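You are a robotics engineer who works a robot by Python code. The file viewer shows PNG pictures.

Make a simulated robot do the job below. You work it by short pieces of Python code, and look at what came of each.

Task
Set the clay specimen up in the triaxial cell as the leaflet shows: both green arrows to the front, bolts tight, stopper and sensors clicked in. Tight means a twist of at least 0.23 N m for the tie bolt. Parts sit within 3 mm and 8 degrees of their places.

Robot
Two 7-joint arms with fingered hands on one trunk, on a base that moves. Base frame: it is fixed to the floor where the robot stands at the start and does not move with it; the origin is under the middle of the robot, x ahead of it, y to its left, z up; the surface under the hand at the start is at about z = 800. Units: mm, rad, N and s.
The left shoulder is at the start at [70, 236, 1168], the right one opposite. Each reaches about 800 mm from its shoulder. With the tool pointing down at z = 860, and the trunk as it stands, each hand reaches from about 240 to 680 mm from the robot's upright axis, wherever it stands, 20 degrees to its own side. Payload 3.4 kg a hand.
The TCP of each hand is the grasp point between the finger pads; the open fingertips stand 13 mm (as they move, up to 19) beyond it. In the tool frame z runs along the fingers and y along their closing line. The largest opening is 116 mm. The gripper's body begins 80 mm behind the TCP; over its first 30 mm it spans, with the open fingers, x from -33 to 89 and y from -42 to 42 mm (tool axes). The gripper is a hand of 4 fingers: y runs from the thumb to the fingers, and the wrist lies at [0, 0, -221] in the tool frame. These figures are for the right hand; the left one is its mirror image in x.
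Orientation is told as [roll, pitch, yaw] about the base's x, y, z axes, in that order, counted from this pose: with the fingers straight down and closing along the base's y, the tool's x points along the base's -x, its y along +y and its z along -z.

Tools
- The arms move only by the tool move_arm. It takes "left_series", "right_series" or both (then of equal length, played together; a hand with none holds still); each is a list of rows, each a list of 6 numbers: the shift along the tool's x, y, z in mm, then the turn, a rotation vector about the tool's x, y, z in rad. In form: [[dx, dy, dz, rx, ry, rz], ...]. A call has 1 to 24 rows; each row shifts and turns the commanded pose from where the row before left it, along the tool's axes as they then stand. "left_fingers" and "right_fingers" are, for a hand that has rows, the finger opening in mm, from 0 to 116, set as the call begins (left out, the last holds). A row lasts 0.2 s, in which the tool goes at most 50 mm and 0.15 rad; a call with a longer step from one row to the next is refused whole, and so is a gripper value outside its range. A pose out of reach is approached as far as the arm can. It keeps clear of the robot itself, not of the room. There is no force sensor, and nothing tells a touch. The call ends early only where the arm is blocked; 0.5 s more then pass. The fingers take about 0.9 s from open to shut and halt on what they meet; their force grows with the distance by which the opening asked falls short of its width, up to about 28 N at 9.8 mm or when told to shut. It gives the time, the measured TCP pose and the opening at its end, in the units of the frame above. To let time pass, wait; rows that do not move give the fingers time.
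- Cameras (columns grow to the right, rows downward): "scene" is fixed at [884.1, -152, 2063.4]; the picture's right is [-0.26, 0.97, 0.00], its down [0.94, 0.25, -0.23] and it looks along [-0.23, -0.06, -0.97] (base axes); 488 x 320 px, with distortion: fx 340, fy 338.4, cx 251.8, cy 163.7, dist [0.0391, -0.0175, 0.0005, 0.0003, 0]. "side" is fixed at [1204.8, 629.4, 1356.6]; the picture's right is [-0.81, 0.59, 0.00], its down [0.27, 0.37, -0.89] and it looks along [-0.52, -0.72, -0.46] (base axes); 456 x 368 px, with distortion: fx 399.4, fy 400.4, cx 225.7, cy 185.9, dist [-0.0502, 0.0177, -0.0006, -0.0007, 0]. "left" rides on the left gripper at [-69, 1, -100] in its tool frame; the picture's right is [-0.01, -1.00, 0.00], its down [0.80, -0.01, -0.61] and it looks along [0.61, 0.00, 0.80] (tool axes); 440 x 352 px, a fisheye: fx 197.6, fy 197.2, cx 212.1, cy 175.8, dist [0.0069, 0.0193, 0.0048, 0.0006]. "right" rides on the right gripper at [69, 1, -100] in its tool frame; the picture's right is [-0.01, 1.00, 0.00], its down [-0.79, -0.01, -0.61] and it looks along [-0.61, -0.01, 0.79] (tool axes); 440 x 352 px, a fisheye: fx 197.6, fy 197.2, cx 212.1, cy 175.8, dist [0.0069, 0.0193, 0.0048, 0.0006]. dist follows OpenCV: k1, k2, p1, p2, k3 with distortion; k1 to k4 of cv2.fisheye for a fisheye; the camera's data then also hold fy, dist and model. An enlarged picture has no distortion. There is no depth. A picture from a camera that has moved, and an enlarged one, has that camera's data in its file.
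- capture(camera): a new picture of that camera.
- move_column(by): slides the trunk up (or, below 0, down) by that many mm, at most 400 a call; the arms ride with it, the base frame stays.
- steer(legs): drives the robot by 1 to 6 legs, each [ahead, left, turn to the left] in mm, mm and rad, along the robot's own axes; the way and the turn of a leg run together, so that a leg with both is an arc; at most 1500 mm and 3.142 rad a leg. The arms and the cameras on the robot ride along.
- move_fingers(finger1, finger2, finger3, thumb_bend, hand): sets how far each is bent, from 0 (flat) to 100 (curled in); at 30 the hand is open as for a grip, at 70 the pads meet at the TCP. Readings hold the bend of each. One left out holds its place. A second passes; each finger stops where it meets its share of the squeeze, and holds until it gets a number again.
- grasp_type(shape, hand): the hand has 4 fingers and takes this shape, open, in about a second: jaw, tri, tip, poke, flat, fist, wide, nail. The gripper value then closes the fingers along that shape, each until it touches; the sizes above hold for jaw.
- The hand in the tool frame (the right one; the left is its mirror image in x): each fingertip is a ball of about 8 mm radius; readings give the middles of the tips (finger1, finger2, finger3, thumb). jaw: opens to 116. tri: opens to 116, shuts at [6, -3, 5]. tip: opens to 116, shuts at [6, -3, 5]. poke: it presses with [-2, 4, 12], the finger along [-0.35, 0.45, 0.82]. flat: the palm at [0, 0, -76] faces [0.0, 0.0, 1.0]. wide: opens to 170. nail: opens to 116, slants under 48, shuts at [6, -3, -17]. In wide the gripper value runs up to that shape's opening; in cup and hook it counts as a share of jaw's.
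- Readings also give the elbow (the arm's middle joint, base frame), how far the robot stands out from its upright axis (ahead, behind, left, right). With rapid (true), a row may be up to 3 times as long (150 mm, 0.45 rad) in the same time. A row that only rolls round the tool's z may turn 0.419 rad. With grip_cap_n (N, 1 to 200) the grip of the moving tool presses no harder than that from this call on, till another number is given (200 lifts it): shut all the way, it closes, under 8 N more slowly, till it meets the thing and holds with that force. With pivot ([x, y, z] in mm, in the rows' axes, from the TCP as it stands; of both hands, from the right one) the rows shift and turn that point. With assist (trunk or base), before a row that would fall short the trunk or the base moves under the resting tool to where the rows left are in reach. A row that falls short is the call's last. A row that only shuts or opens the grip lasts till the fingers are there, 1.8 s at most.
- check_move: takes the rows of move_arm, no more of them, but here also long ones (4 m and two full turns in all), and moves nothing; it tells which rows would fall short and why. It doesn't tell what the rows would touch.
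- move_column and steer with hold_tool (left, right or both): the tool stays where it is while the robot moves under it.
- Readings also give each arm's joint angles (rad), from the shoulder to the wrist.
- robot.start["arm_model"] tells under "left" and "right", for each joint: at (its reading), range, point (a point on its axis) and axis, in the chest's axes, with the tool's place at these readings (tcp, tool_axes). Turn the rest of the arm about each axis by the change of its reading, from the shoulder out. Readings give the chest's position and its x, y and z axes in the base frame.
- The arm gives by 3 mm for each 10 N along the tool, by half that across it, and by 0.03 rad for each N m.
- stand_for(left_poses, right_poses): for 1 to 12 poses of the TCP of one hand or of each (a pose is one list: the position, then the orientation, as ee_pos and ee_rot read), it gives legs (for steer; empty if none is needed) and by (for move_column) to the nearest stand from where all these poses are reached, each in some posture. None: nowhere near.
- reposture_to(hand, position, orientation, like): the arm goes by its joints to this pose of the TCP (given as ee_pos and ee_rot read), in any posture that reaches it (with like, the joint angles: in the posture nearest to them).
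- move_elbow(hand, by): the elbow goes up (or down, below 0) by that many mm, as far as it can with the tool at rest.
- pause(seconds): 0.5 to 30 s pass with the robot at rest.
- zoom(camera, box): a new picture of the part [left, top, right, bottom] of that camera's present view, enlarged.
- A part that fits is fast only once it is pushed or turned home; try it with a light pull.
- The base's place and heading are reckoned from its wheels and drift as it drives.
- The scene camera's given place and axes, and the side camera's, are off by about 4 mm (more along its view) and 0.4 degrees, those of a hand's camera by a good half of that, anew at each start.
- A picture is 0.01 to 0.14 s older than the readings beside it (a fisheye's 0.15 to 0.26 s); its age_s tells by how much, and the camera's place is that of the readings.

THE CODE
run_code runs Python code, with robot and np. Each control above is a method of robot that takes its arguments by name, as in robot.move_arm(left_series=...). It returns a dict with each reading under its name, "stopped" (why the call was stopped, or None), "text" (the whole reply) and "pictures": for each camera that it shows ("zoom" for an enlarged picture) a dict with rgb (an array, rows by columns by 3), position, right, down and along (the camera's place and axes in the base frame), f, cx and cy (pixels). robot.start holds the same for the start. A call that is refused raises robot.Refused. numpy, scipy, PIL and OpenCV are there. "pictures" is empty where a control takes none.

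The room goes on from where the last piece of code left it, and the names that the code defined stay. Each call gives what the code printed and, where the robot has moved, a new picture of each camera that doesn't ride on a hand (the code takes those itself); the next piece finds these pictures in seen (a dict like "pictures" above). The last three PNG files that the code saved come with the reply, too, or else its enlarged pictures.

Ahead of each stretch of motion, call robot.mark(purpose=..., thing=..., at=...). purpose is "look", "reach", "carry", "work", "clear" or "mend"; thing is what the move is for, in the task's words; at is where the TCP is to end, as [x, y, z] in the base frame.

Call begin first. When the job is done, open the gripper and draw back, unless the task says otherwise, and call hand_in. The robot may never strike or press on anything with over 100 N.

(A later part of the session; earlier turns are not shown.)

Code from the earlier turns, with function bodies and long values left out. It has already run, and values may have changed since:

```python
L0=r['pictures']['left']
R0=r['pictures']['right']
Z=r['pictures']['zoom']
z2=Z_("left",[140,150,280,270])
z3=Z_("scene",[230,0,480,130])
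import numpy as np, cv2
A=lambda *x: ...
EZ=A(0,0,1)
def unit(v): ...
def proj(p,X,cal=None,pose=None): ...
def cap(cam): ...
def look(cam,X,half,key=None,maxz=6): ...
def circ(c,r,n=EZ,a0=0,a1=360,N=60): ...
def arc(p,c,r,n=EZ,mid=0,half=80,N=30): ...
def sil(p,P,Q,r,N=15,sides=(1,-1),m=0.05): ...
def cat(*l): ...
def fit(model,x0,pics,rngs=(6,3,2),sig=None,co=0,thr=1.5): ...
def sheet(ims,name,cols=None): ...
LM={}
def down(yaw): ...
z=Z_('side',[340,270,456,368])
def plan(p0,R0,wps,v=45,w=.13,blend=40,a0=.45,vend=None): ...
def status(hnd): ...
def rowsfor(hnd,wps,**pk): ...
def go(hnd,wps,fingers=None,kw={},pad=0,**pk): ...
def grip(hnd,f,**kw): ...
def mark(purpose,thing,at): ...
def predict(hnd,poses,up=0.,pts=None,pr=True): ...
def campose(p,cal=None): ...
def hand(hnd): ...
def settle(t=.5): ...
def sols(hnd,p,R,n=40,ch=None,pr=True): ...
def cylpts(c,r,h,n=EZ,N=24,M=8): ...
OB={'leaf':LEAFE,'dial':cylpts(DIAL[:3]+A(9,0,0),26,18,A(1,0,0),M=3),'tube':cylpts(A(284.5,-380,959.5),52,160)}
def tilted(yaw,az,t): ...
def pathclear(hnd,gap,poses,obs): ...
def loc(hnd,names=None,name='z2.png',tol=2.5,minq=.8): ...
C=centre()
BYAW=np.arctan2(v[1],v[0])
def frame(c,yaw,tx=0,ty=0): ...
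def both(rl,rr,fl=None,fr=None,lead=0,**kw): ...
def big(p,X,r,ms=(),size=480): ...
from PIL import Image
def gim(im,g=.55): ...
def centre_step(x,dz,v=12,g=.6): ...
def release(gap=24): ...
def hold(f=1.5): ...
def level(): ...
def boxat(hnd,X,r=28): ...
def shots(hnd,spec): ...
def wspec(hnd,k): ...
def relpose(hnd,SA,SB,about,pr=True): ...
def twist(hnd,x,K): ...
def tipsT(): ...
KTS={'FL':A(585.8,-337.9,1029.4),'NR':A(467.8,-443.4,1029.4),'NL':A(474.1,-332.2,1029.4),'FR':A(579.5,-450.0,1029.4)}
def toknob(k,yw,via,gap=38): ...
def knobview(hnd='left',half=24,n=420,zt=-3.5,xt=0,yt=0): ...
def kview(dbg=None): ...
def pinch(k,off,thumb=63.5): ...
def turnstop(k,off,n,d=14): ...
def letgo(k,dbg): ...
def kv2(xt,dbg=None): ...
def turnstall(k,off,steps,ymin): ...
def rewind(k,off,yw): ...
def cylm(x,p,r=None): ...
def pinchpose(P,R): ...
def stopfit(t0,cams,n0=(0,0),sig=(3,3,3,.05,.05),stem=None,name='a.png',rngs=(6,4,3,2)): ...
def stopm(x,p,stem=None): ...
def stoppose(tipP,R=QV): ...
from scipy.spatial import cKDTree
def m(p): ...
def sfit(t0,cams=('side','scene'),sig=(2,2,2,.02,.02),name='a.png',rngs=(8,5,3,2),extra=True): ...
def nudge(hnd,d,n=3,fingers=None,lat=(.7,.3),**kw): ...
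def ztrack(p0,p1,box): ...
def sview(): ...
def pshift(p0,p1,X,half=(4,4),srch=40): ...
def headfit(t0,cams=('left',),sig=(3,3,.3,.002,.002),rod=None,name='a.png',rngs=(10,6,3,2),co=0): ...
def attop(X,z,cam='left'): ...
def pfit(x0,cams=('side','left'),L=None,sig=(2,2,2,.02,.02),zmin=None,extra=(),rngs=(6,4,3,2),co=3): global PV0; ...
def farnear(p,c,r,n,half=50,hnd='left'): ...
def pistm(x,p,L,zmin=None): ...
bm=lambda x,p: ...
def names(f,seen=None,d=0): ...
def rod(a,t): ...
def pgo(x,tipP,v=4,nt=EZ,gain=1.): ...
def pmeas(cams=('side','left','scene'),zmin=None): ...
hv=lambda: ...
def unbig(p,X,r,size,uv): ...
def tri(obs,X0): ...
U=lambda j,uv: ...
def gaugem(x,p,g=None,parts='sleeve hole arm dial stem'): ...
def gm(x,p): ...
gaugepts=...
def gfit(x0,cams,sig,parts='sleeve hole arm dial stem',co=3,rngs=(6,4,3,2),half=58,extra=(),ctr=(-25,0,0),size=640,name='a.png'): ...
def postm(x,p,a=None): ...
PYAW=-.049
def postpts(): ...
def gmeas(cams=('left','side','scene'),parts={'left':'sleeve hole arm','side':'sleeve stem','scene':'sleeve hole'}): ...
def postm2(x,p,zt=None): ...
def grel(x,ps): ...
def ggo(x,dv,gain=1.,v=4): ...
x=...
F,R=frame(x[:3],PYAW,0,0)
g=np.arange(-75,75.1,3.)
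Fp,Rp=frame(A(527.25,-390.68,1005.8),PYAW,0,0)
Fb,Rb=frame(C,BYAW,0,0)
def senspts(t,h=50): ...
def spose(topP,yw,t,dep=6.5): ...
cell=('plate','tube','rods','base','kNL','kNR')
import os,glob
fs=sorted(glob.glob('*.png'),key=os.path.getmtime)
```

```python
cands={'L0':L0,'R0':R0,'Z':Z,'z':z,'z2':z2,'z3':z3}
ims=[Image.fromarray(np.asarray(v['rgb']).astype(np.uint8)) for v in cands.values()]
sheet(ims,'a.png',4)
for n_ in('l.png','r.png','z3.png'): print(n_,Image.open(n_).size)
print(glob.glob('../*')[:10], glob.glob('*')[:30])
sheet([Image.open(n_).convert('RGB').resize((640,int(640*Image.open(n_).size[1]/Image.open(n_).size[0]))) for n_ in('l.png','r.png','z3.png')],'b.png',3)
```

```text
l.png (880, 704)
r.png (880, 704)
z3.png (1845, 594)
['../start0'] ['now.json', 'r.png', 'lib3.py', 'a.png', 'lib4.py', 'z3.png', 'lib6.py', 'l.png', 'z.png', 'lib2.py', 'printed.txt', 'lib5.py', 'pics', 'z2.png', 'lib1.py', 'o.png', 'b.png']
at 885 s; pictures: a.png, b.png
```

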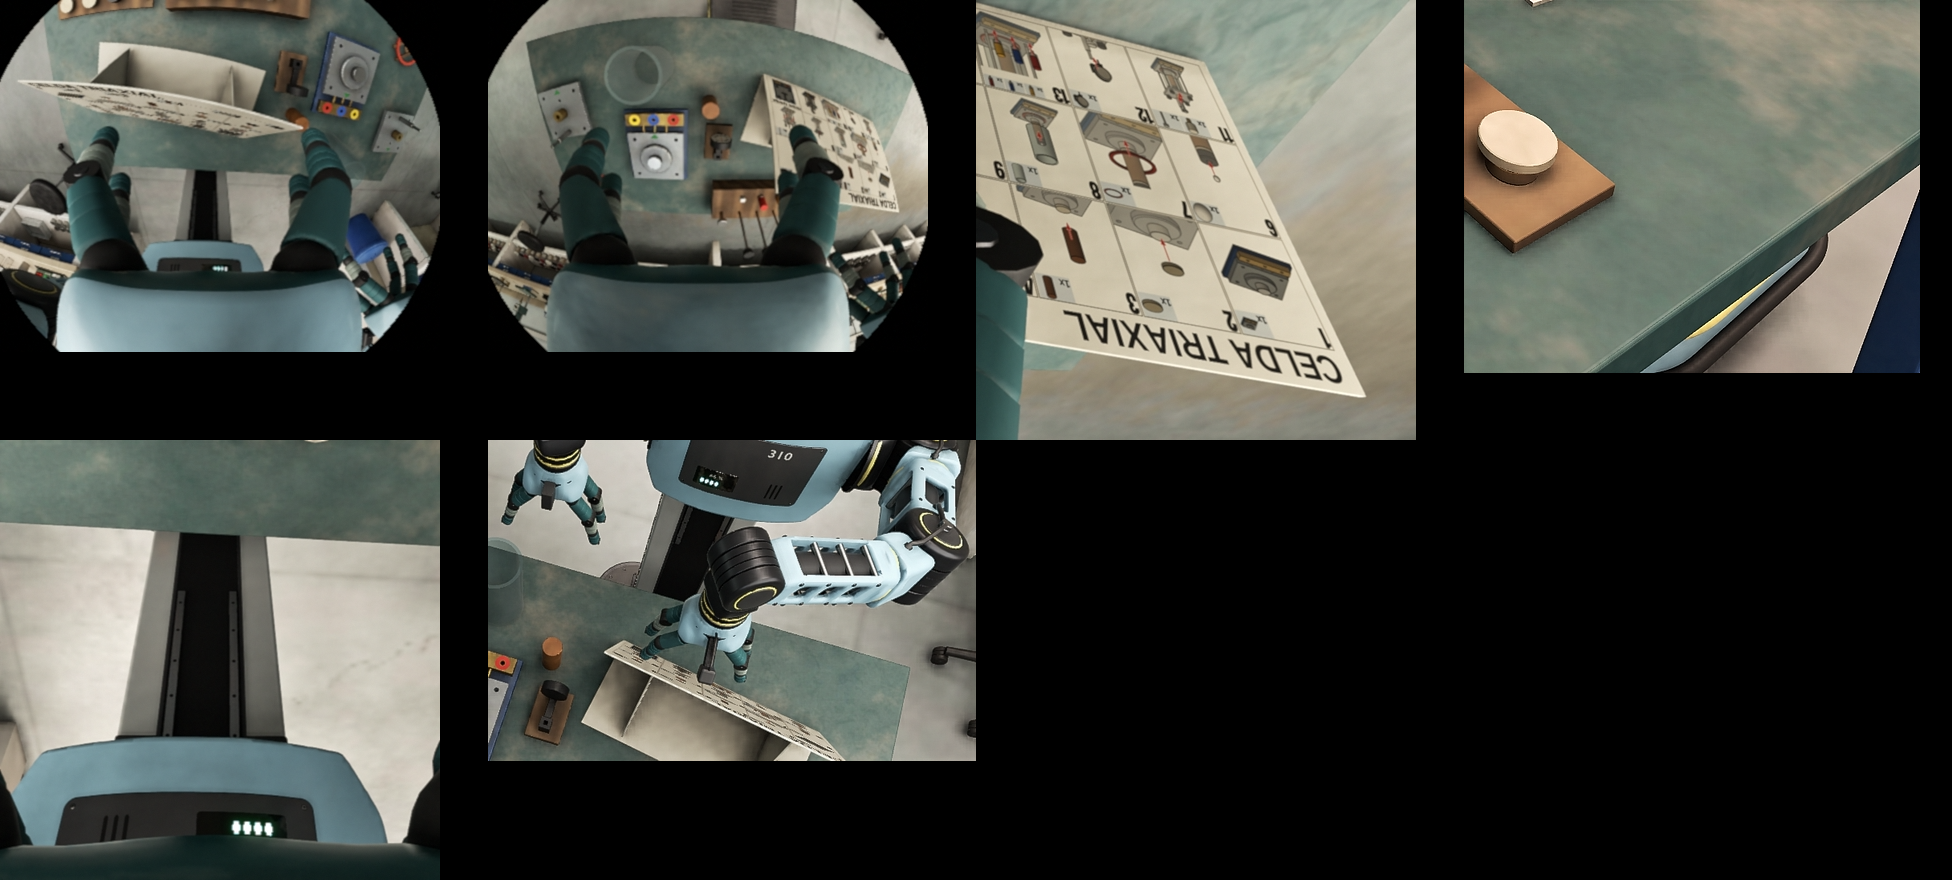

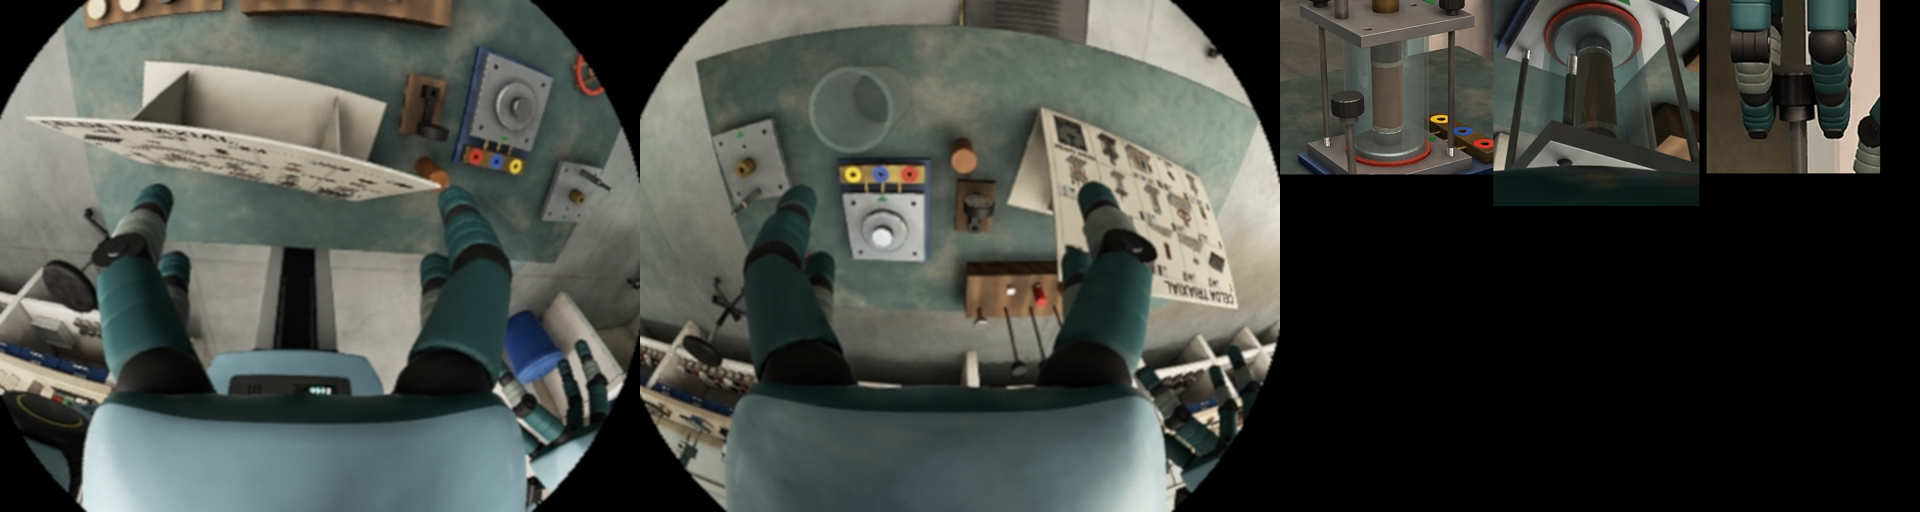

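```python
p=cap('right'); X=A(355,30,850); print(proj(p,X))
ims=[gim(p['rgb'],.8)]
try:
    q=look('right',X,70); ims.append(gim(q['rgb'],.8).rotate(180))
    q=look('right',A(400,30,920),200); ims.append(gim(q['rgb'],.8).rotate(180))
except Exception as ex: print(ex)
ims.append(Image.fromarray(np.asarray(Z['rgb']).astype(np.uint8)).crop((0,0,147,147)).resize((440,440),Image.BICUBIC).rotate(180))
sheet(ims,'a.png',4)
```

```text
[376.61 210.43]
at 885 s; pictures: a.png
```

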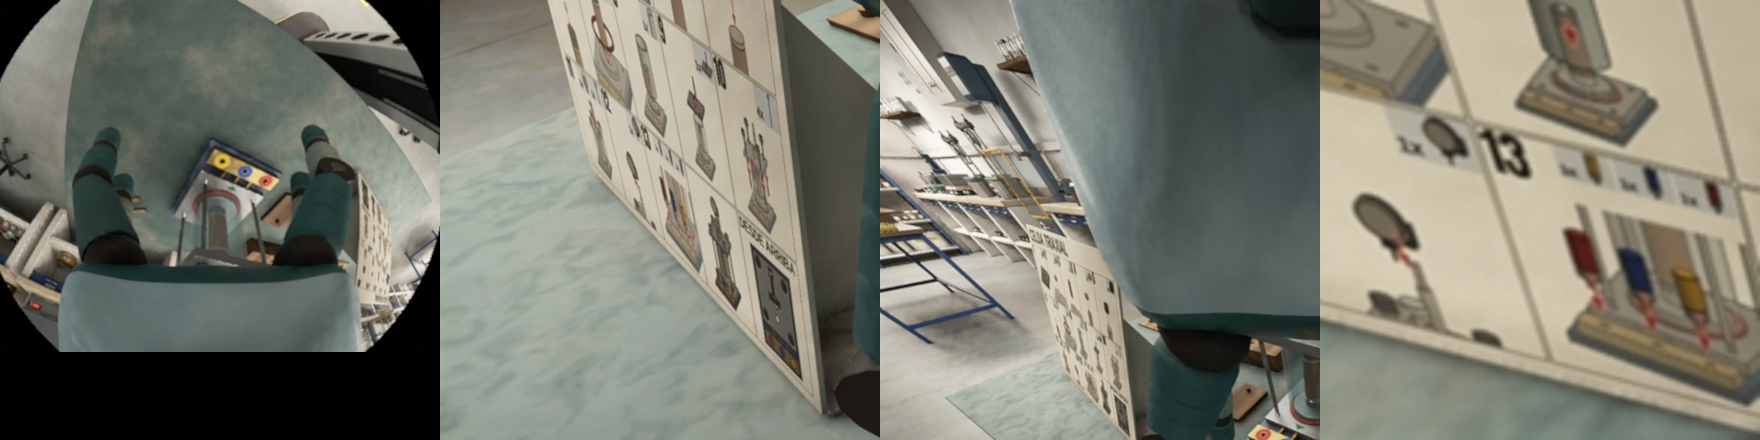

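```python
e,Q=hand('left'); TS=.48
def spath(sn,pn,yr,yp,t=TS):
    a,Ra=spose(LM[sn],yr,t); b_,Rb=spose(LM[pn]+EZ*50,yp,t)
    return a,Ra,b_,Rb
for sn,pn,yr,yp in(('yel','py',-2.6,-3.25),('blu','pb',-2.6,-3.45),('red','pr',-2.6,-3.45)):
    a,Ra,b_,Rb=spath(sn,pn,yr,yp)
    wps=[(e+EZ*70,Q),(A(640,-200,1100),tilted(-1.3,-1.3,.25)),(a+EZ*50,Ra),(a,Ra)]
    print(sn,'rack',a.round()); predict('left',plan(e,Q,wps,v=30,w=.1,blend=20))
    wps+=[(a+EZ*50,Ra),(A(610,-170,960),Ra),(A(500,-250,930),tilted(-3.0,-3.0,TS)),(b_+EZ*40,Rb),(b_,Rb)]
    print(pn,b_.round()); predict('left',plan(e,Q,wps,v=30,w=.1,blend=20))
    ob={n_:OB[n_] for n_ in cell+('leaf','LEAF')}
    print({a_:c_[0] for a_,c_ in pathclear('left',20,plan(a,Ra,wps[4:],v=6,w=.05,blend=20),ob).items()})
```

```text
yel rack [672. -15. 906.]
min clr 62 end clr 62 err 0.0 elb [ 543.  165. 1297.] q [ 1.49  1.23 -2.26  2.02 -2.46  1.19 -2.43]
py [ 427. -437.  884.]
min clr 60 end clr 102 err 0.0 elb [ 468. -195. 1223.] q [ 1.22 -0.26 -2.07  1.27 -2.22  1.39 -2.45]
{'plate': -10.0, 'tube': -9.4, 'rods': -8.3, 'base': 48.2, 'kNL': -8.6, 'kNR': 22.4, 'leaf': 57.7, 'LEAF': 57.7}
blu rack [673.  45. 906.]
min clr 49 end clr 49 err 0.0 elb [ 504.  211. 1301.] q [ 1.47  1.45 -2.26  2.06 -2.54  1.11 -2.56]
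pb [ 429. -390.  884.]
min clr 60 end clr 89 err 0.0 elb [ 509. -167. 1240.] q [ 1.31 -0.1  -2.15  1.61 -2.31  1.33 -2.43]
{'plate': -10.1, 'tube': -2.4, 'rods': -9.3, 'base': 45.9, 'kNL': -7.1, 'kNR': 42.0, 'leaf': 57.7, 'LEAF': 57.7}
red rack [672. -74. 906.]
min clr 75 end clr 75 err 0.0 elb [ 572.  110. 1295.] q [ 1.5   1.   -2.25  1.95 -2.35  1.23 -2.33]
pr [ 432. -340.  884.]
min clr 61 end clr 71 err 0.0 elb [ 531. -146. 1250.] q [ 1.36  0.01 -2.22  1.82 -2.37  1.35 -2.32]
{'plate': -9.8, 'tube': 8.3, 'rods': -8.8, 'base': 45.9, 'kNL': 1.8, 'kNR': 65.6, 'leaf': 57.7, 'LEAF': 57.7}
at 885 s; pictures: none, as the robot has not moved
```

```python
YR={'yel':-2.55,'blu':-2.55,'red':-2.7}; YP={'yel':-3.25,'blu':-3.47,'red':-3.45}; PN={'yel':'py','blu':'pb','red':'pr'}
def route(sn,hov=22):
    a,Ra=spose(LM[sn],YR[sn],TS); b_,Rb=spose(LM[PN[sn]]+EZ*(50+hov),YP[sn],TS); Rm=tilted(-3.14,-3.14,TS)
    return [(a+EZ*(75 if sn!='red' else 45),Ra),(A(625,-180,975 if sn!='red' else 945),tilted(-2.9,-2.9,TS)),(A(540,-228,935),Rm),(A(415,-232,925),Rm),(A(b_[0]-22,b_[1]+25,920),Rb),(b_,Rb)]
for sn in YR:
    a,Ra=spose(LM[sn],YR[sn],TS); fine=plan(a,Ra,route(sn),v=6,w=.05,blend=25)
    ob={n_:OB[n_] for n_ in cell+('leaf','LEAF','kFL','dial')+{'yel':('red','blu'),'blu':('red',),'red':()}[sn]}
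    print(sn,{a_:c_[0] for a_,c_ in pathclear('left',22,fine,ob).items()})
    sT_=Ra.T@(LM[sn]-a); nT_=Ra.T@EZ; body=np.array([p_+R_@(sT_-nT_*d) for p_,R_ in fine for d in range(0,66,5)])
    print('   body',{n_:round(cKDTree(np.asarray(ob[n_])[:,:3]).query(body)[0].min()-11.5) for n_ in ob})
e,Q=hand('left'); a,Ra=spose(LM['yel'],YR['yel'],TS); up=-Ra[:,2]
wl=[(e+A(6,0,34),Q),(A(625,-305,1128),down(-.45)),(A(668,-170,1060),tilted(-1.45,-1.45,.2)),(a+A(0,0,80),Ra),(a+EZ*34,Ra)]
ob={n_:OB[n_] for n_ in ('dial','post','kFL','plate','leaf','LEAF','red','blu','yel')}
fine=plan(e,Q,wl,v=6,w=.05,blend=18); print({a_:c_[0] for a_,c_ in pathclear('left',36,fine,ob).items()}); print(pathclear('left',36,[(a+EZ*d,Ra) for d in range(0,35,4)],{n_:OB[n_] for n_ in('red','blu','yel')}))
predict('left',plan(e,Q,wl+[(a,Ra)]+route('yel'),v=30,w=.1,blend=20))
er,Qr=hand('right'); rr=rowsfor('right',[(A(290,-645,1032),Qr)],v=20); rl=rowsfor('left',wl,v=34,w=.145,blend=18); print(len(rl),len(rr))
print(robot.check_move(left_series=rl[:24])['text']); print(robot.check_move(right_series=rr)['text'])
```

```text
yel {'plate': 21.1, 'tube': 19.0, 'rods': 15.9, 'base': 66.5, 'kNL': 39.0, 'kNR': 23.7, 'leaf': 32.9, 'LEAF': 33.0, 'kFL': 51.2, 'dial': 105.3, 'red': 12.1, 'blu': 15.1}
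   body {'plate': 85, 'tube': 54, 'rods': 40, 'base': 26, 'kNL': 105, 'kNR': 108, 'leaf': 96, 'LEAF': 96, 'kFL': 123, 'dial': 188, 'red': -2, 'blu': 37}
blu {'plate': 20.3, 'tube': 9.7, 'rods': 13.0, 'base': 64.5, 'kNL': 37.0, 'kNR': 47.4, 'leaf': 32.9, 'LEAF': 32.9, 'kFL': 51.1, 'dial': 100.8, 'red': 52.5}
   body {'plate': 85, 'tube': 44, 'rods': 63, 'base': 26, 'kNL': 106, 'kNR': 119, 'leaf': 96, 'LEAF': 96, 'kFL': 123, 'dial': 186, 'red': 4}
red {'plate': 20.6, 'tube': 21.9, 'rods': 6.4, 'base': 64.7, 'kNL': 24.4, 'kNR': 75.7, 'leaf': 32.8, 'LEAF': 33.0, 'kFL': 54.5, 'dial': 103.9}
   body {'plate': 86, 'tube': 54, 'rods': 40, 'base': 26, 'kNL': 107, 'kNR': 143, 'leaf': 96, 'LEAF': 96, 'kFL': 128, 'dial': 190}
{'dial': 6.9, 'post': 12.5, 'kFL': 53.4, 'plate': 75.2, 'leaf': 88.7, 'LEAF': 88.6, 'red': 32.2, 'blu': 31.8, 'yel': 22.6}
{'red': (8.9, [-19.0, 42.0, -17.0]), 'blu': (7.9, [19.0, -26.0, 5.0]), 'yel': (6.5, [-19.0, -26.0, 5.0])}
min clr 43 end clr 106 err 0.0 elb [ 477. -191. 1227.] q [ 1.23 -0.23 -2.    1.34 -2.24  1.46 -2.47]
22 9
every row is in reach
left fingertips at the last pose, as now bent (base frame): [[675.0, -46.0, 924.0], [703.0, -28.0, 942.0], [675.0, 16.0, 941.0], [647.0, -3.0, 923.0]]
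every row is in reach
right fingertips at the last pose, as now bent (base frame): [[243.0, -591.0, 1028.0], [277.0, -575.0, 1028.0], [333.0, -694.0, 1029.0], [298.0, -710.0, 1028.0]]
at 885 s; pictures: scene, side
```

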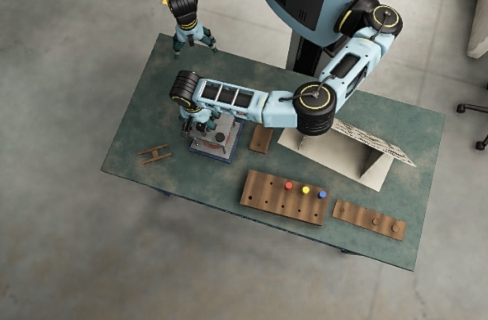

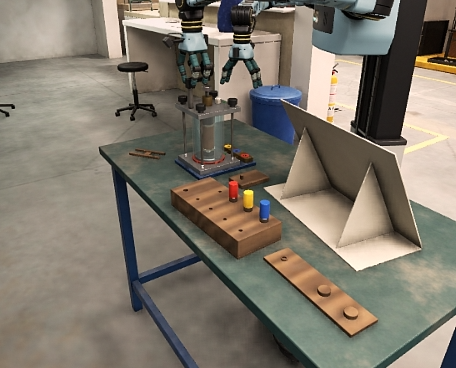

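```python
mark('reach','yellow sensor',a)
both(rl,rr); settle()
def senm(x,p,parts='top side bot'):
    t=x[:3]; n=unit(A(x[3],x[4],1)); l=[]; g=SD
    if 'top' in parts: l+=[circ(t-n*.4,g['r']-.1,n,N=60)]
    if 'tfn' in parts: l+=farnear(p,t-n*.4,g['r']-.1,n,45)
    if 'side' in parts: l+=[sil(p,t-n*20,t-n*(g['hc']-1.5),g['r'],N=20)]
    if 'col' in parts: l+=[arc(p,t-n*(g['hc']-.4),g['r'],n,half=65,N=20)]
    if 'bot' in parts: l+=[sil(p,t-n*(g['hc']+3),t-n*(g['h']-1.5),g['rm'],N=8),arc(p,t-n*(g['h']-.3),g['rm'],n,half=70,N=24)]
    if 'stem' in parts: l+=[sil(p,t-n*(g['h']+g['L']*.55),t-n*(g['h']+g['L']-1),g['rs'],N=8)] if p['cam']=='side' else []; l+=[arc(p,t-n*(g['h']+g['L']-.3),g['rs']-.2,n,half=50,N=10)]
    return cat(*l)
SD=dict(r=11.5,hc=40,rm=10.7,h=50,rs=3.9,L=12)
def senfit(x0,cams,parts,sig,co=0,rngs=(8,5,3,2),free=(),extra=(),name='a.png',half=42,ctr=30):
    global SD
    c0=A(*x0[:3])-EZ*ctr; ps=[look(c,c0,half) for c in cams]; base=dict(SD); pp=lambda p:(parts[p['cam']] if isinstance(parts,dict) else parts)
    def mm(x,p):
        SD.update(zip(free,x[5:])); return senm(x,p,pp(p))
    x,i=fit(mm,[*x0[:5],*[base[f] for f in free]],ps,sig=[*sig]+[1.5]*len(free),co=co,rngs=rngs); SD.update(zip(free,map(float,x[5:])))
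    e,Q=hand('left'); n=unit(A(x[3],x[4],1))
    print('top',x[:3].round(2),'lean',(x[3:5]*1e3).round(0),'in tool',((x[:3]-e)@Q).round(2),(n@Q).round(3),i['inl'],{f:round(SD[f],2) for f in free})
    sheet([gim(np.asarray(big(p,c0,half,[senm(x,p,pp(p)),*extra],640)),.7) for p in ps],name,3); return x[:5],ps
x,ps=senfit(A(*LM['yel'],0,0),('left','side'),'top side col bot',(1.5,1.5,1,.005,.005),co=3,free=('r','hc','rm','h'))
```

```text
left p [672.92 -14.18 936.9 ] rpy [    6.   478. -2550.] gap 36.1 elb [ 533.  180. 1302.] q [ 1.5   1.3  -2.16  2.09 -2.4   1.28 -2.47] leaf 79 chestz 1324.5 t 891.0 
right p [ 290.78 -644.19 1032.4 ] rpy [ -1.  -4. 441.] gap 115.7 elb [ -11. -653. 1313.] q [ 1.45  1.41 -1.67  2.08 -1.7   1.38  1.26] leaf 459 chestz 1324.5 t 891.0 
Traceback (most recent call last):
  File "code272", line 22, in <module>
    x,ps=senfit(A(*LM['yel'],0,0),('left','side'),'top side col bot',(1.5,1.5,1,.005,.005),co=3,free=('r','hc','rm','h'))
         ~~~~~~^^^^^^^^^^^^^^^^^^^^^^^^^^^^^^^^^^^^^^^^^^^^^^^^^^^^^^^^^^^^^^^^^^^^^^^^^^^^^^^^^^^^^^^^^^^^^^^^^^^^^^^^^^
  File "code272", line 18, in senfit
    x,i=fit(mm,[*x0[:5],*[base[f] for f in free]],ps,sig=[*sig]+[1.5]*len(free),co=co,rngs=rngs); SD.update(zip(free,map(float,x[5:])))
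        ~~~^^^^^^^^^^^^^^^^^^^^^^^^^^^^^^^^^^^^^^^^^^^^^^^^^^^^^^^^^^^^^^^^^^^^^^^^^^^^^^^^^^^^^
TypeError: 'str' object is not callable
at 891 s; pictures: scene, side, 3036_zoom.png, 3037_zoom.png
```

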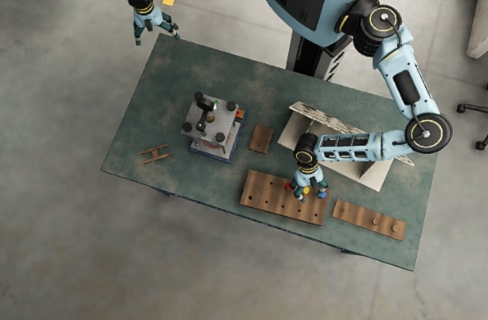

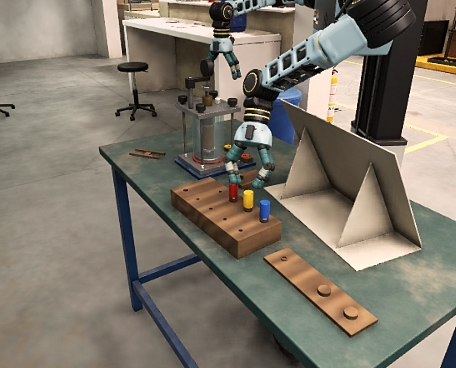

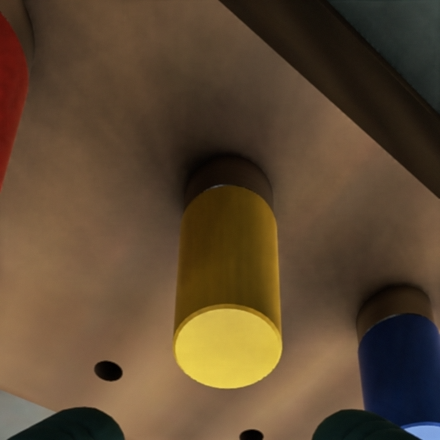

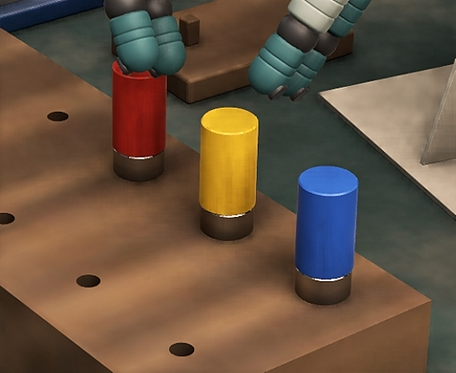

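```python
import re
defs={}
for f_ in sorted(glob.glob('lib*.py')):
    for m_ in re.finditer(r'^def (\w+)\(',open(f_).read(),re.M): defs[m_.group(1)]=f_
bad={n_:(f_,type(globals().get(n_)).__name__) for n_,f_ in defs.items() if not callable(globals().get(n_))}; print(bad)
print({n_:globals()[n_] for n_ in names(fit) if isinstance(globals().get(n_),str)})
```

```text
{'pn': ('lib1.py', 'str')}
{}
at 891 s; pictures: none, as the robot has not moved
```

```python
import ast
src=open('lib1.py').read()
for node in ast.parse(src).body:
    if isinstance(node,ast.FunctionDef) and node.name=='pn': print(ast.get_source_segment(src,node)); exec(ast.get_source_segment(src,node),globals())
for f_ in sorted(glob.glob('lib*.py')):
    s_=open(f_).read()
    for node in ast.parse(s_).body:
        if isinstance(node,ast.FunctionDef) and node.name in('rod','pn'): print(f_,ast.get_source_segment(s_,node))
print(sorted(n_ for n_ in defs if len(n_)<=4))
SD=dict(r=11.5,hc=40,rm=10.7,h=50,rs=3.9,L=12)
x,ps=senfit(A(*LM['yel'],0,0),('left','side'),'top side col bot',(1.5,1.5,1,.005,.005),co=3,free=('r','hc','rm','h'))
```

```text
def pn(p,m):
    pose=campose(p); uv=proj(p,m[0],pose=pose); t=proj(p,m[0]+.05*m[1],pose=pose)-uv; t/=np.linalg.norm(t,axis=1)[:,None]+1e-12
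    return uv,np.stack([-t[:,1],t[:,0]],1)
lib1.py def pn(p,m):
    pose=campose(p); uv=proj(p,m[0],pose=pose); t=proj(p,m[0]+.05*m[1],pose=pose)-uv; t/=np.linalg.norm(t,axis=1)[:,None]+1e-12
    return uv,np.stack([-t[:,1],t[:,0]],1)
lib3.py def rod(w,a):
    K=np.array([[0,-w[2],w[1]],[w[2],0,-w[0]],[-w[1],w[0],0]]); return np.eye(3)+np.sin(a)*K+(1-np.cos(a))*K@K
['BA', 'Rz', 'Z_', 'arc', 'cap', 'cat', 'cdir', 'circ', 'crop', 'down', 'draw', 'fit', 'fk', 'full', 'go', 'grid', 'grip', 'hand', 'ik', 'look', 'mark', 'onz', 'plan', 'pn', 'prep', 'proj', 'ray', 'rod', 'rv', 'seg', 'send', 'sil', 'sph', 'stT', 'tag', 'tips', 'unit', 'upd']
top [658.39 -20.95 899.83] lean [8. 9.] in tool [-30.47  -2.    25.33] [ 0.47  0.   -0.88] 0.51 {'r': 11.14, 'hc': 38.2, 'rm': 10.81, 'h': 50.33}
at 891 s; pictures: a.png
```

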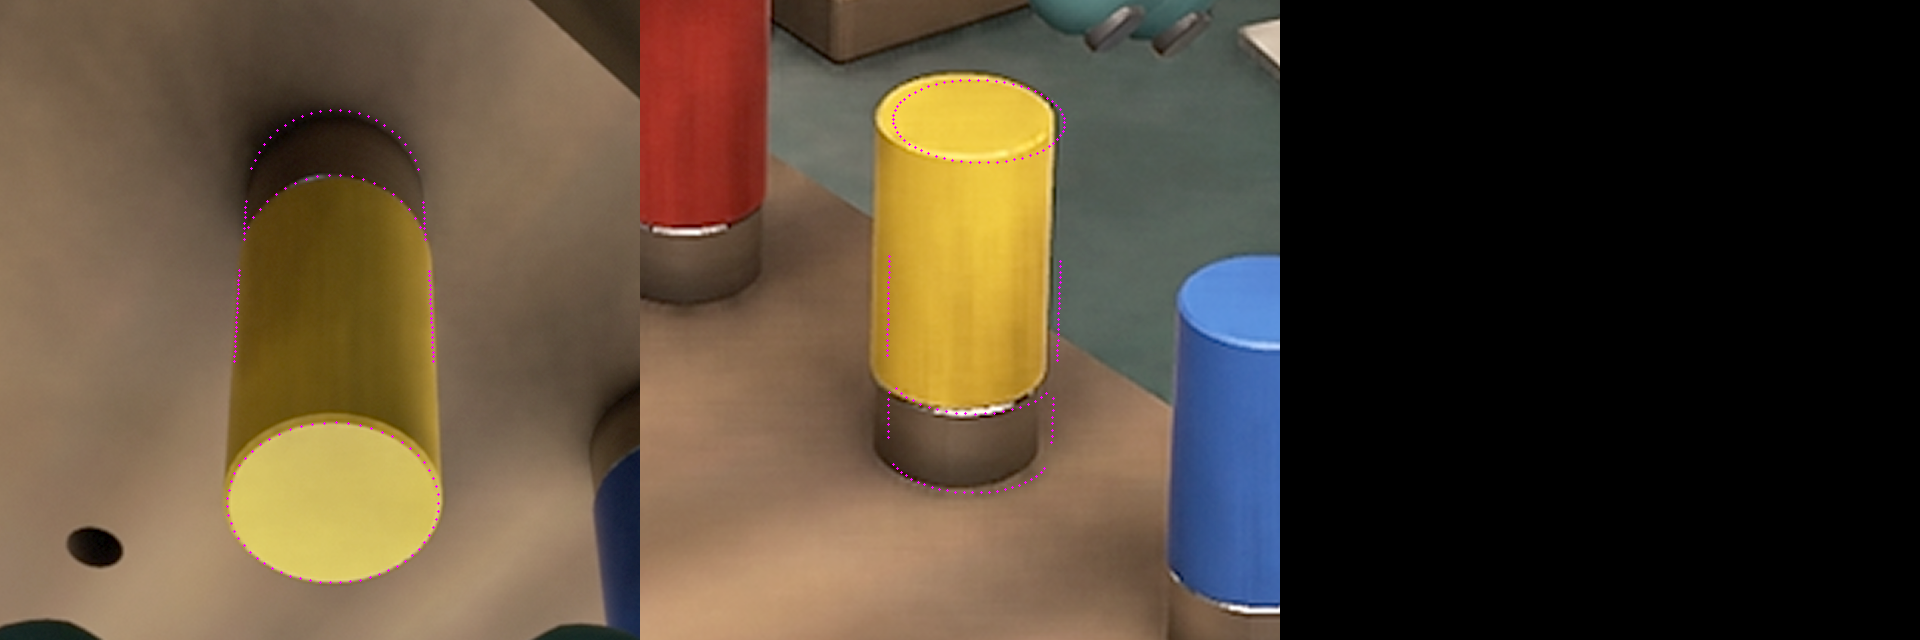

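```python
def senm(x,p,parts='top side bot'):
    t=x[:3]; n=unit(A(x[3],x[4],1)); l=[]; g=SD; parts=parts.split()
    if 'top' in parts: l+=[circ(t,g['rt'],n,N=60)]
    if 'tfn' in parts: l+=farnear(p,t,g['rt'],n,45)
    if 'side' in parts: l+=[sil(p,t-n*20,t-n*(g['hc']-1.5),g['r'],N=20)]
    if 'col' in parts: l+=[arc(p,t-n*g['hc'],g['r']-.2,n,half=65,N=20)]
    if 'met' in parts: l+=[sil(p,t-n*(g['hc']+3),t-n*(g['h']-1.5),g['rm'],N=8)]
    if 'bot' in parts: l+=[arc(p,t-n*(g['h']-.3),g['rm'],n,half=70,N=24)]
    if 'stem' in parts: l+=([sil(p,t-n*(g['h']+g['L']*.55),t-n*(g['h']+g['L']-1),g['rs'],N=8)] if p['cam']=='side' else [])+[arc(p,t-n*(g['h']+g['L']-.3),g['rs']-.2,n,half=50,N=10)]
    return cat(*l)
SD=dict(r=11.6,rt=11.2,hc=38.3,rm=10.8,h=49.7,rs=3.9,L=12)
x,ps=senfit(A(*LM['yel'],0,0),('side',),'top side col met bot',(.3,.3,1,.002,.002),free=('r','hc','rm','h'),name='b.png')
x,ps=senfit(A(*LM['yel'],0,0),('left',),'top side col',(2,2,.05,.002,.002),free=('r','rt','hc'))
def atz(X,z):
    c=campose(cap('left'))[1]; d=X-c; return c+d*(z-c[2])/d[2]
T_=atz(x[:3],899.7); e,Q=hand('left'); d=T_-EZ*6.5-Q@A(-19,0,4.3)-e; print(d)
```

```text
top [659.58 -22.23 899.79] lean [22. 30.] in tool [-30.24  -0.27  25.5 ] [ 0.49 -0.01 -0.87] 0.95 {'r': 11.49, 'hc': 37.36, 'rm': 10.93, 'h': 50.28}
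top [658.17 -21.14 899.71] lean [ 6. -0.] in tool [-30.77  -1.95  25.31] [ 0.46  0.01 -0.89] 0.91 {'r': 11.33, 'rt': 10.92, 'hc': 37.45}
[ -1.7    1.07 -30.59]
at 891 s; pictures: b.png, a.png
```

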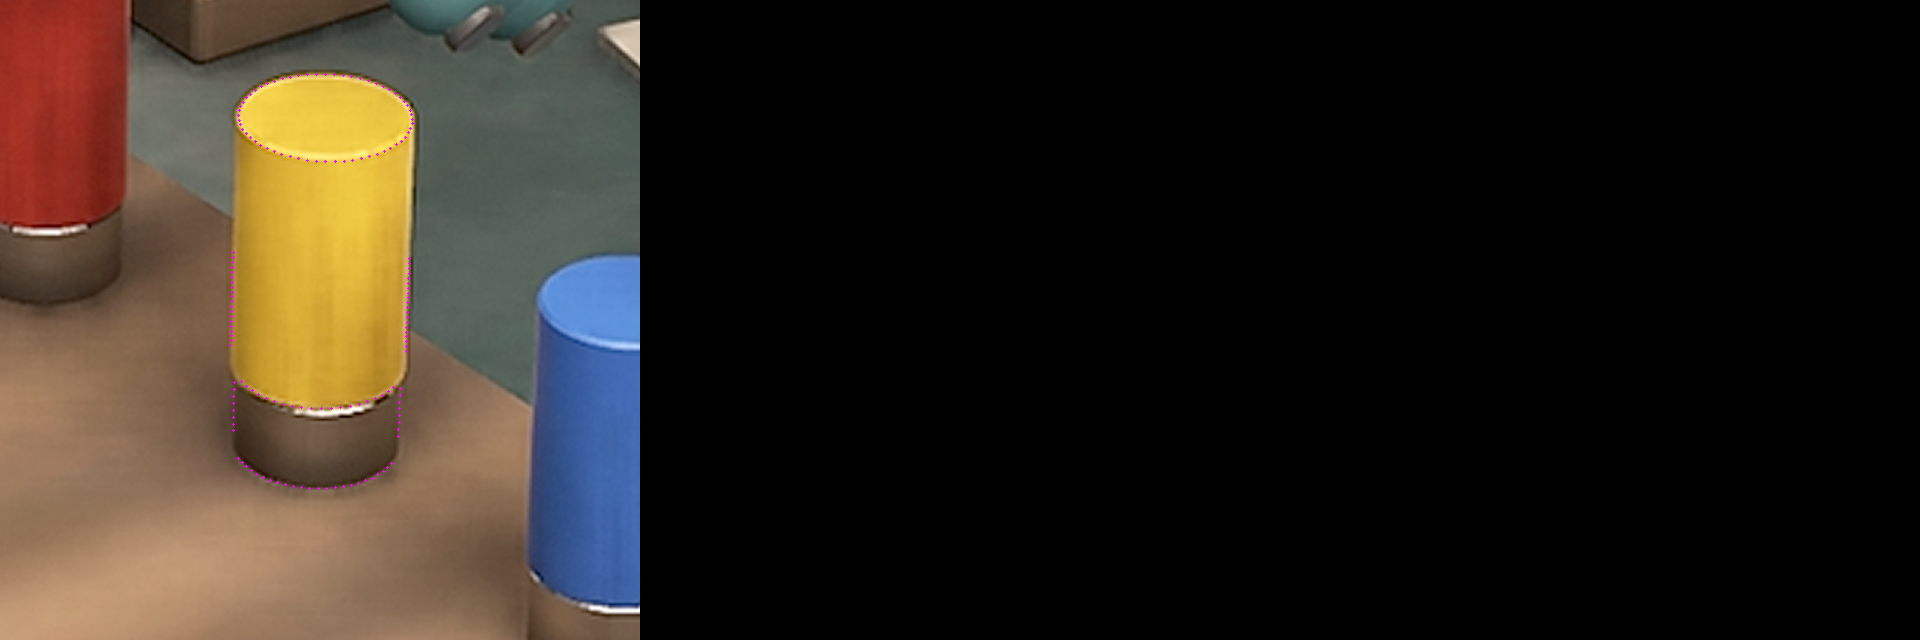

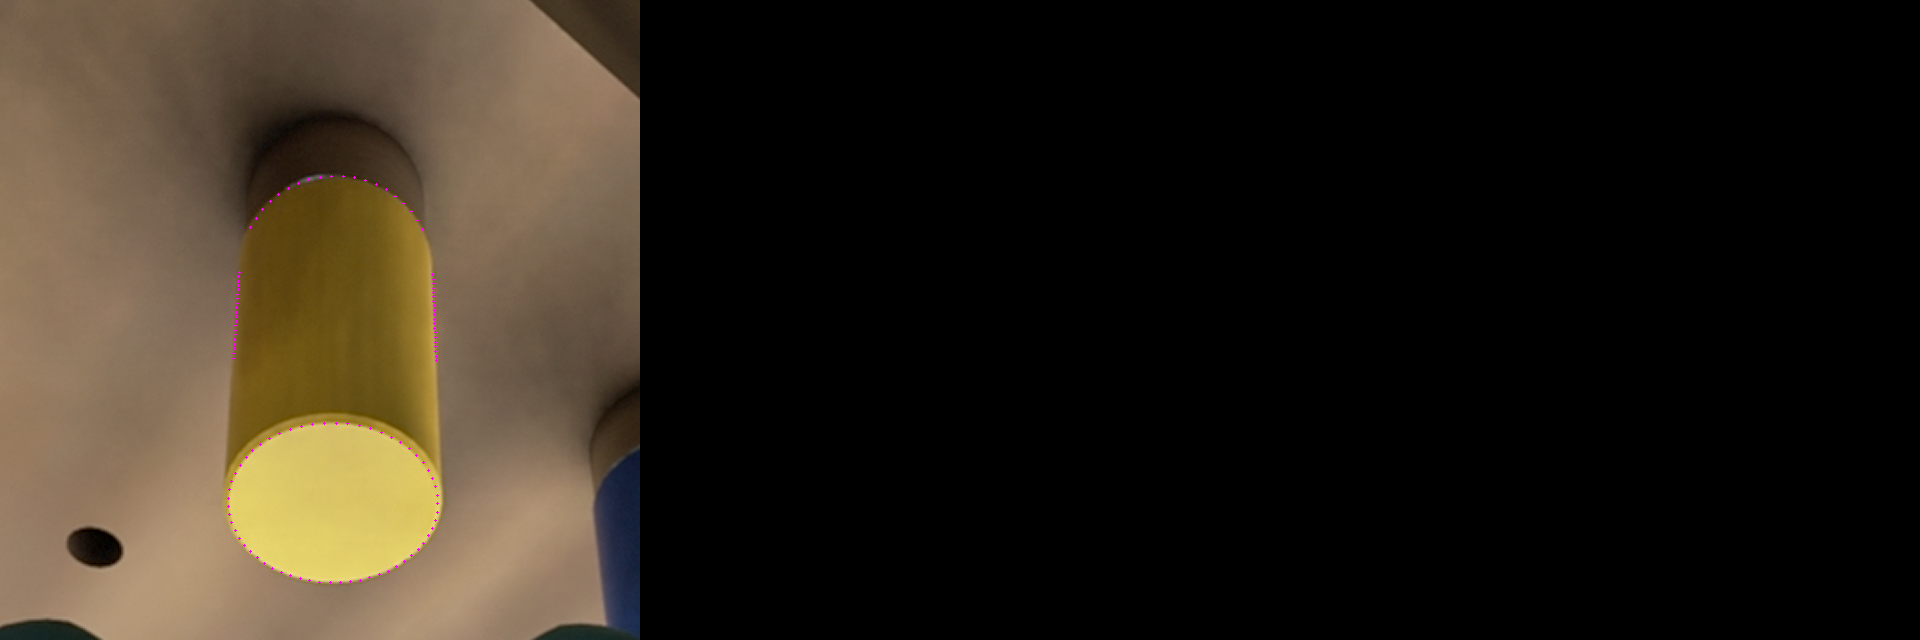

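```python
SD.update(r=11.45,rt=10.95,hc=37.5,rm=10.9,h=50.1)
loc('left',['yel','blu','red'],minq=.6)
x,ps=senfit(A(*LM['yel'],0,0),('left',),'top side col',(2,2,2,.002,.002))
e,Q=hand('left'); d=x[:3]-EZ*6.5-Q@A(-19,0,4.3)-e; print(d, LM['yel']-EZ*6.5-Q@A(-19,0,4.3)-e)
```

```text
left located by ['yel', 'red']
left p [673.26 -15.16 937.38] rpy [    6.   477. -2549.] gap 36.1 elb [ 533.  180. 1301.] q [ 1.5   1.3  -2.16  2.09 -2.4   1.28 -2.47] leaf 78 chestz 1324.5 t 891.5 
top [659.7  -22.12 900.12] lean [ 5. -0.] in tool [-30.54  -1.95  26.15] [ 0.46  0.01 -0.89] 0.92 {}
[ -1.2    1.39 -31.22] [ -1.33   1.27 -31.63]
at 891 s; pictures: z2.png, a.png
```

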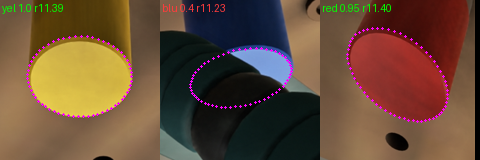

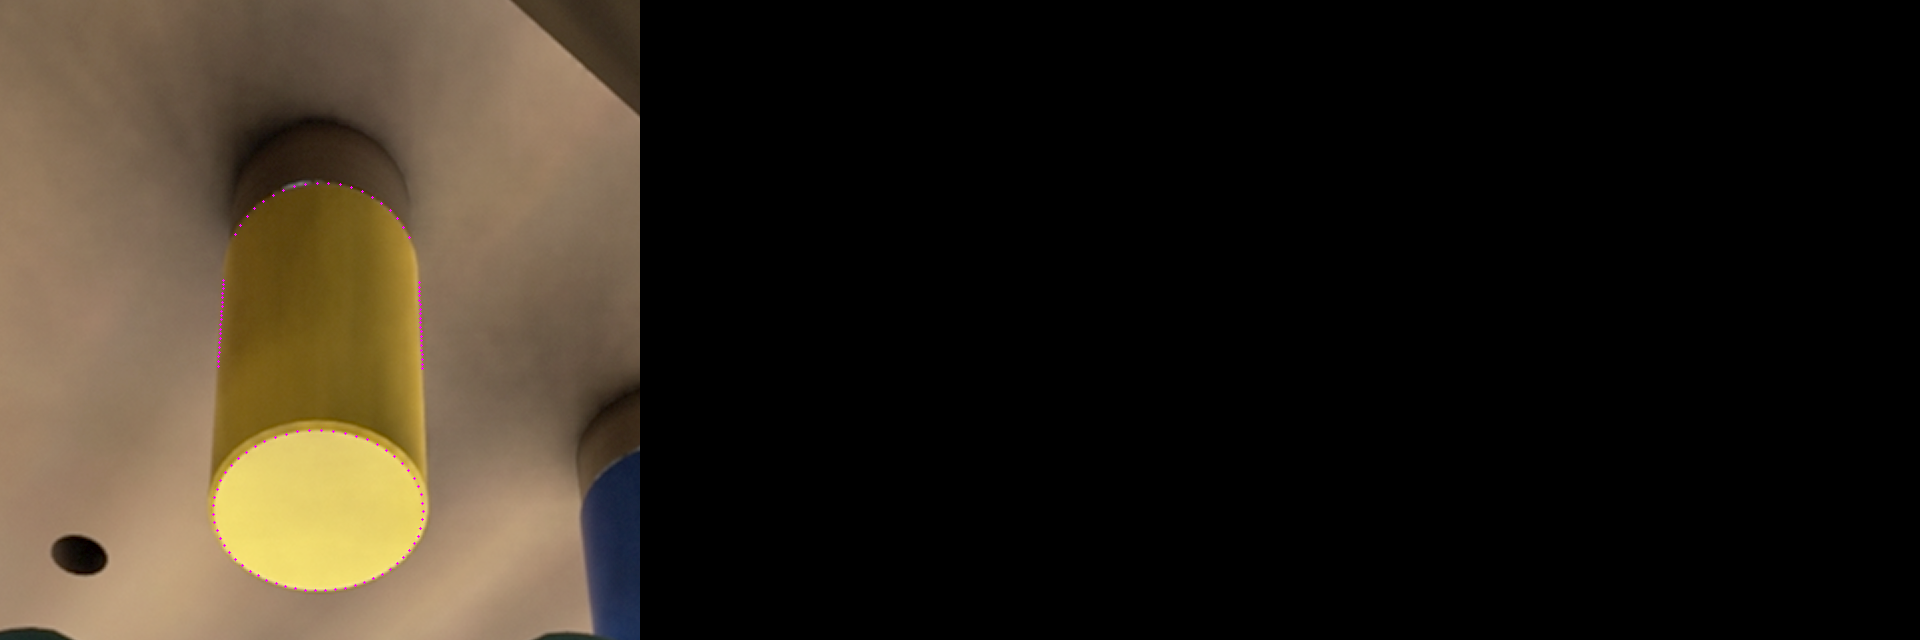

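```python
def senoff(top):
    x,ps=senfit(A(*top,0,0),('left',),'top side col',(2,2,2,.002,.002))
    e,Q=hand('left'); d=x[:3]-EZ*6.5-Q@A(-19,0,4.3)-e; hx=unit(A(Q[0,0],Q[1,0],0)); print('to go',d.round(2),'along idle %.2f across %.2f'%(d@hx,d@Q[:,1])); return x,d
nudge('left',d*A(.7,.7,1)-EZ*.2,4,fingers=34)
x,d=senoff(LM['yel'])
p=look('side',LM['yel'],45); gim(p['rgb'],.7).save('b.png')
```

```text
left p [672.13 -15.18 905.2 ] rpy [    6.   480. -2550.] gap 33.7 elb [ 542.  166. 1291.] q [ 1.43  1.23 -2.18  2.01 -2.44  1.22 -2.41] leaf 63 chestz 1324.5 t 892.6 
top [659.17 -22.35 900.26] lean [ 2. -1.] in tool [-15.52  -0.28  -1.97] [ 0.46  0.01 -0.89] 0.82 {}
to go [0.   0.38 0.66] along idle 0.22 across -0.31
at 893 s; pictures: scene, side, a.png, b.png
```

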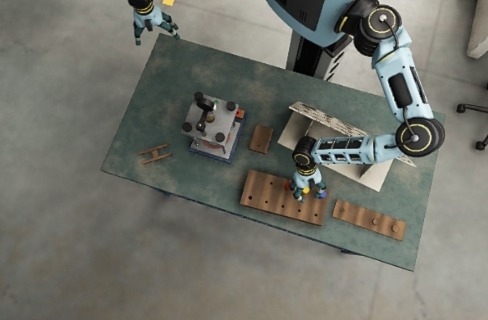

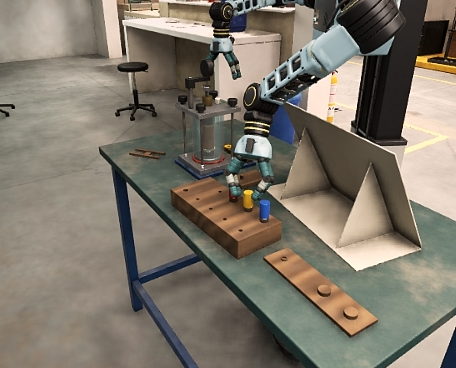

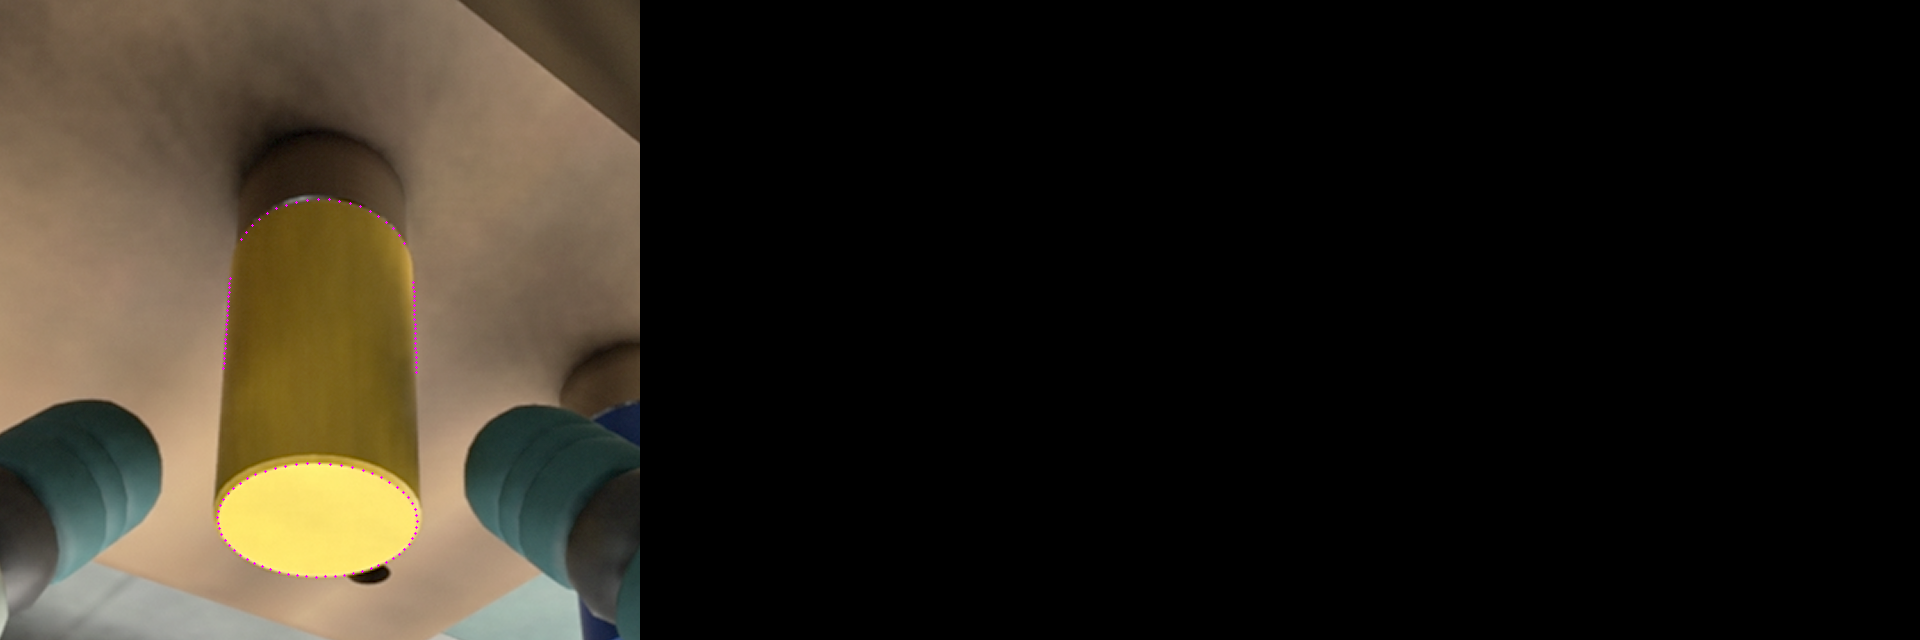

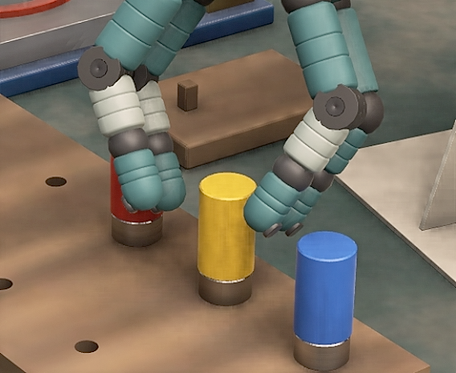

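```python
grip('left',11); settle(); print(tipsT())
sn='yel'; mark('carry','yellow sensor',spose(LM['py']+EZ*50,YP[sn],TS)[0])
e,Q=hand('left'); go('left',[(e+EZ*32,Q)],v=11); settle()
t0=x[:3]+hand('left')[0]-e
xs,ps=senfit(A(*t0,0,0),('side',),'side col met bot stem',(2,2,2,.02,.02),free=('L','rs'),name='b.png',ctr=36)
x,ps=senfit(A(*t0,0,0),('left',),'tfn side col met bot',(2,2,2,.04,.04),ctr=36)
```

```text
left p [672.13 -15.28 905.  ] rpy [    6.   478. -2550.] gap 18.4 elb [ 542.  166. 1291.] q [ 1.43  1.23 -2.18  2.01 -2.44  1.21 -2.41] leaf 63 chestz 1324.5 t 894.3 
[[-18.8, 16.7, 4.0], [18.7, 6.1, -0.2], [19.1, -3.3, 0.9], [-19.5, -15.6, 2.5]]
left p [672.12 -14.58 937.9 ] rpy [    7.   476. -2550.] gap 16.2 elb [ 532.  181. 1300.] q [ 1.49  1.3  -2.15  2.09 -2.4   1.28 -2.48] leaf 78 chestz 1324.5 t 896.6 
top [661.41 -21.78 933.19] lean [11.  1.] in tool [-13.68   0.17  -1.85] [ 0.47  0.01 -0.89] 0.92 {'L': 12.96, 'rs': 3.79}
top [660.23 -23.46 931.55] lean [  5. -14.] in tool [-16.15   0.84  -1.65] [ 0.46  0.02 -0.89] 0.84 {}
at 897 s; pictures: scene, side, b.png, a.png
```

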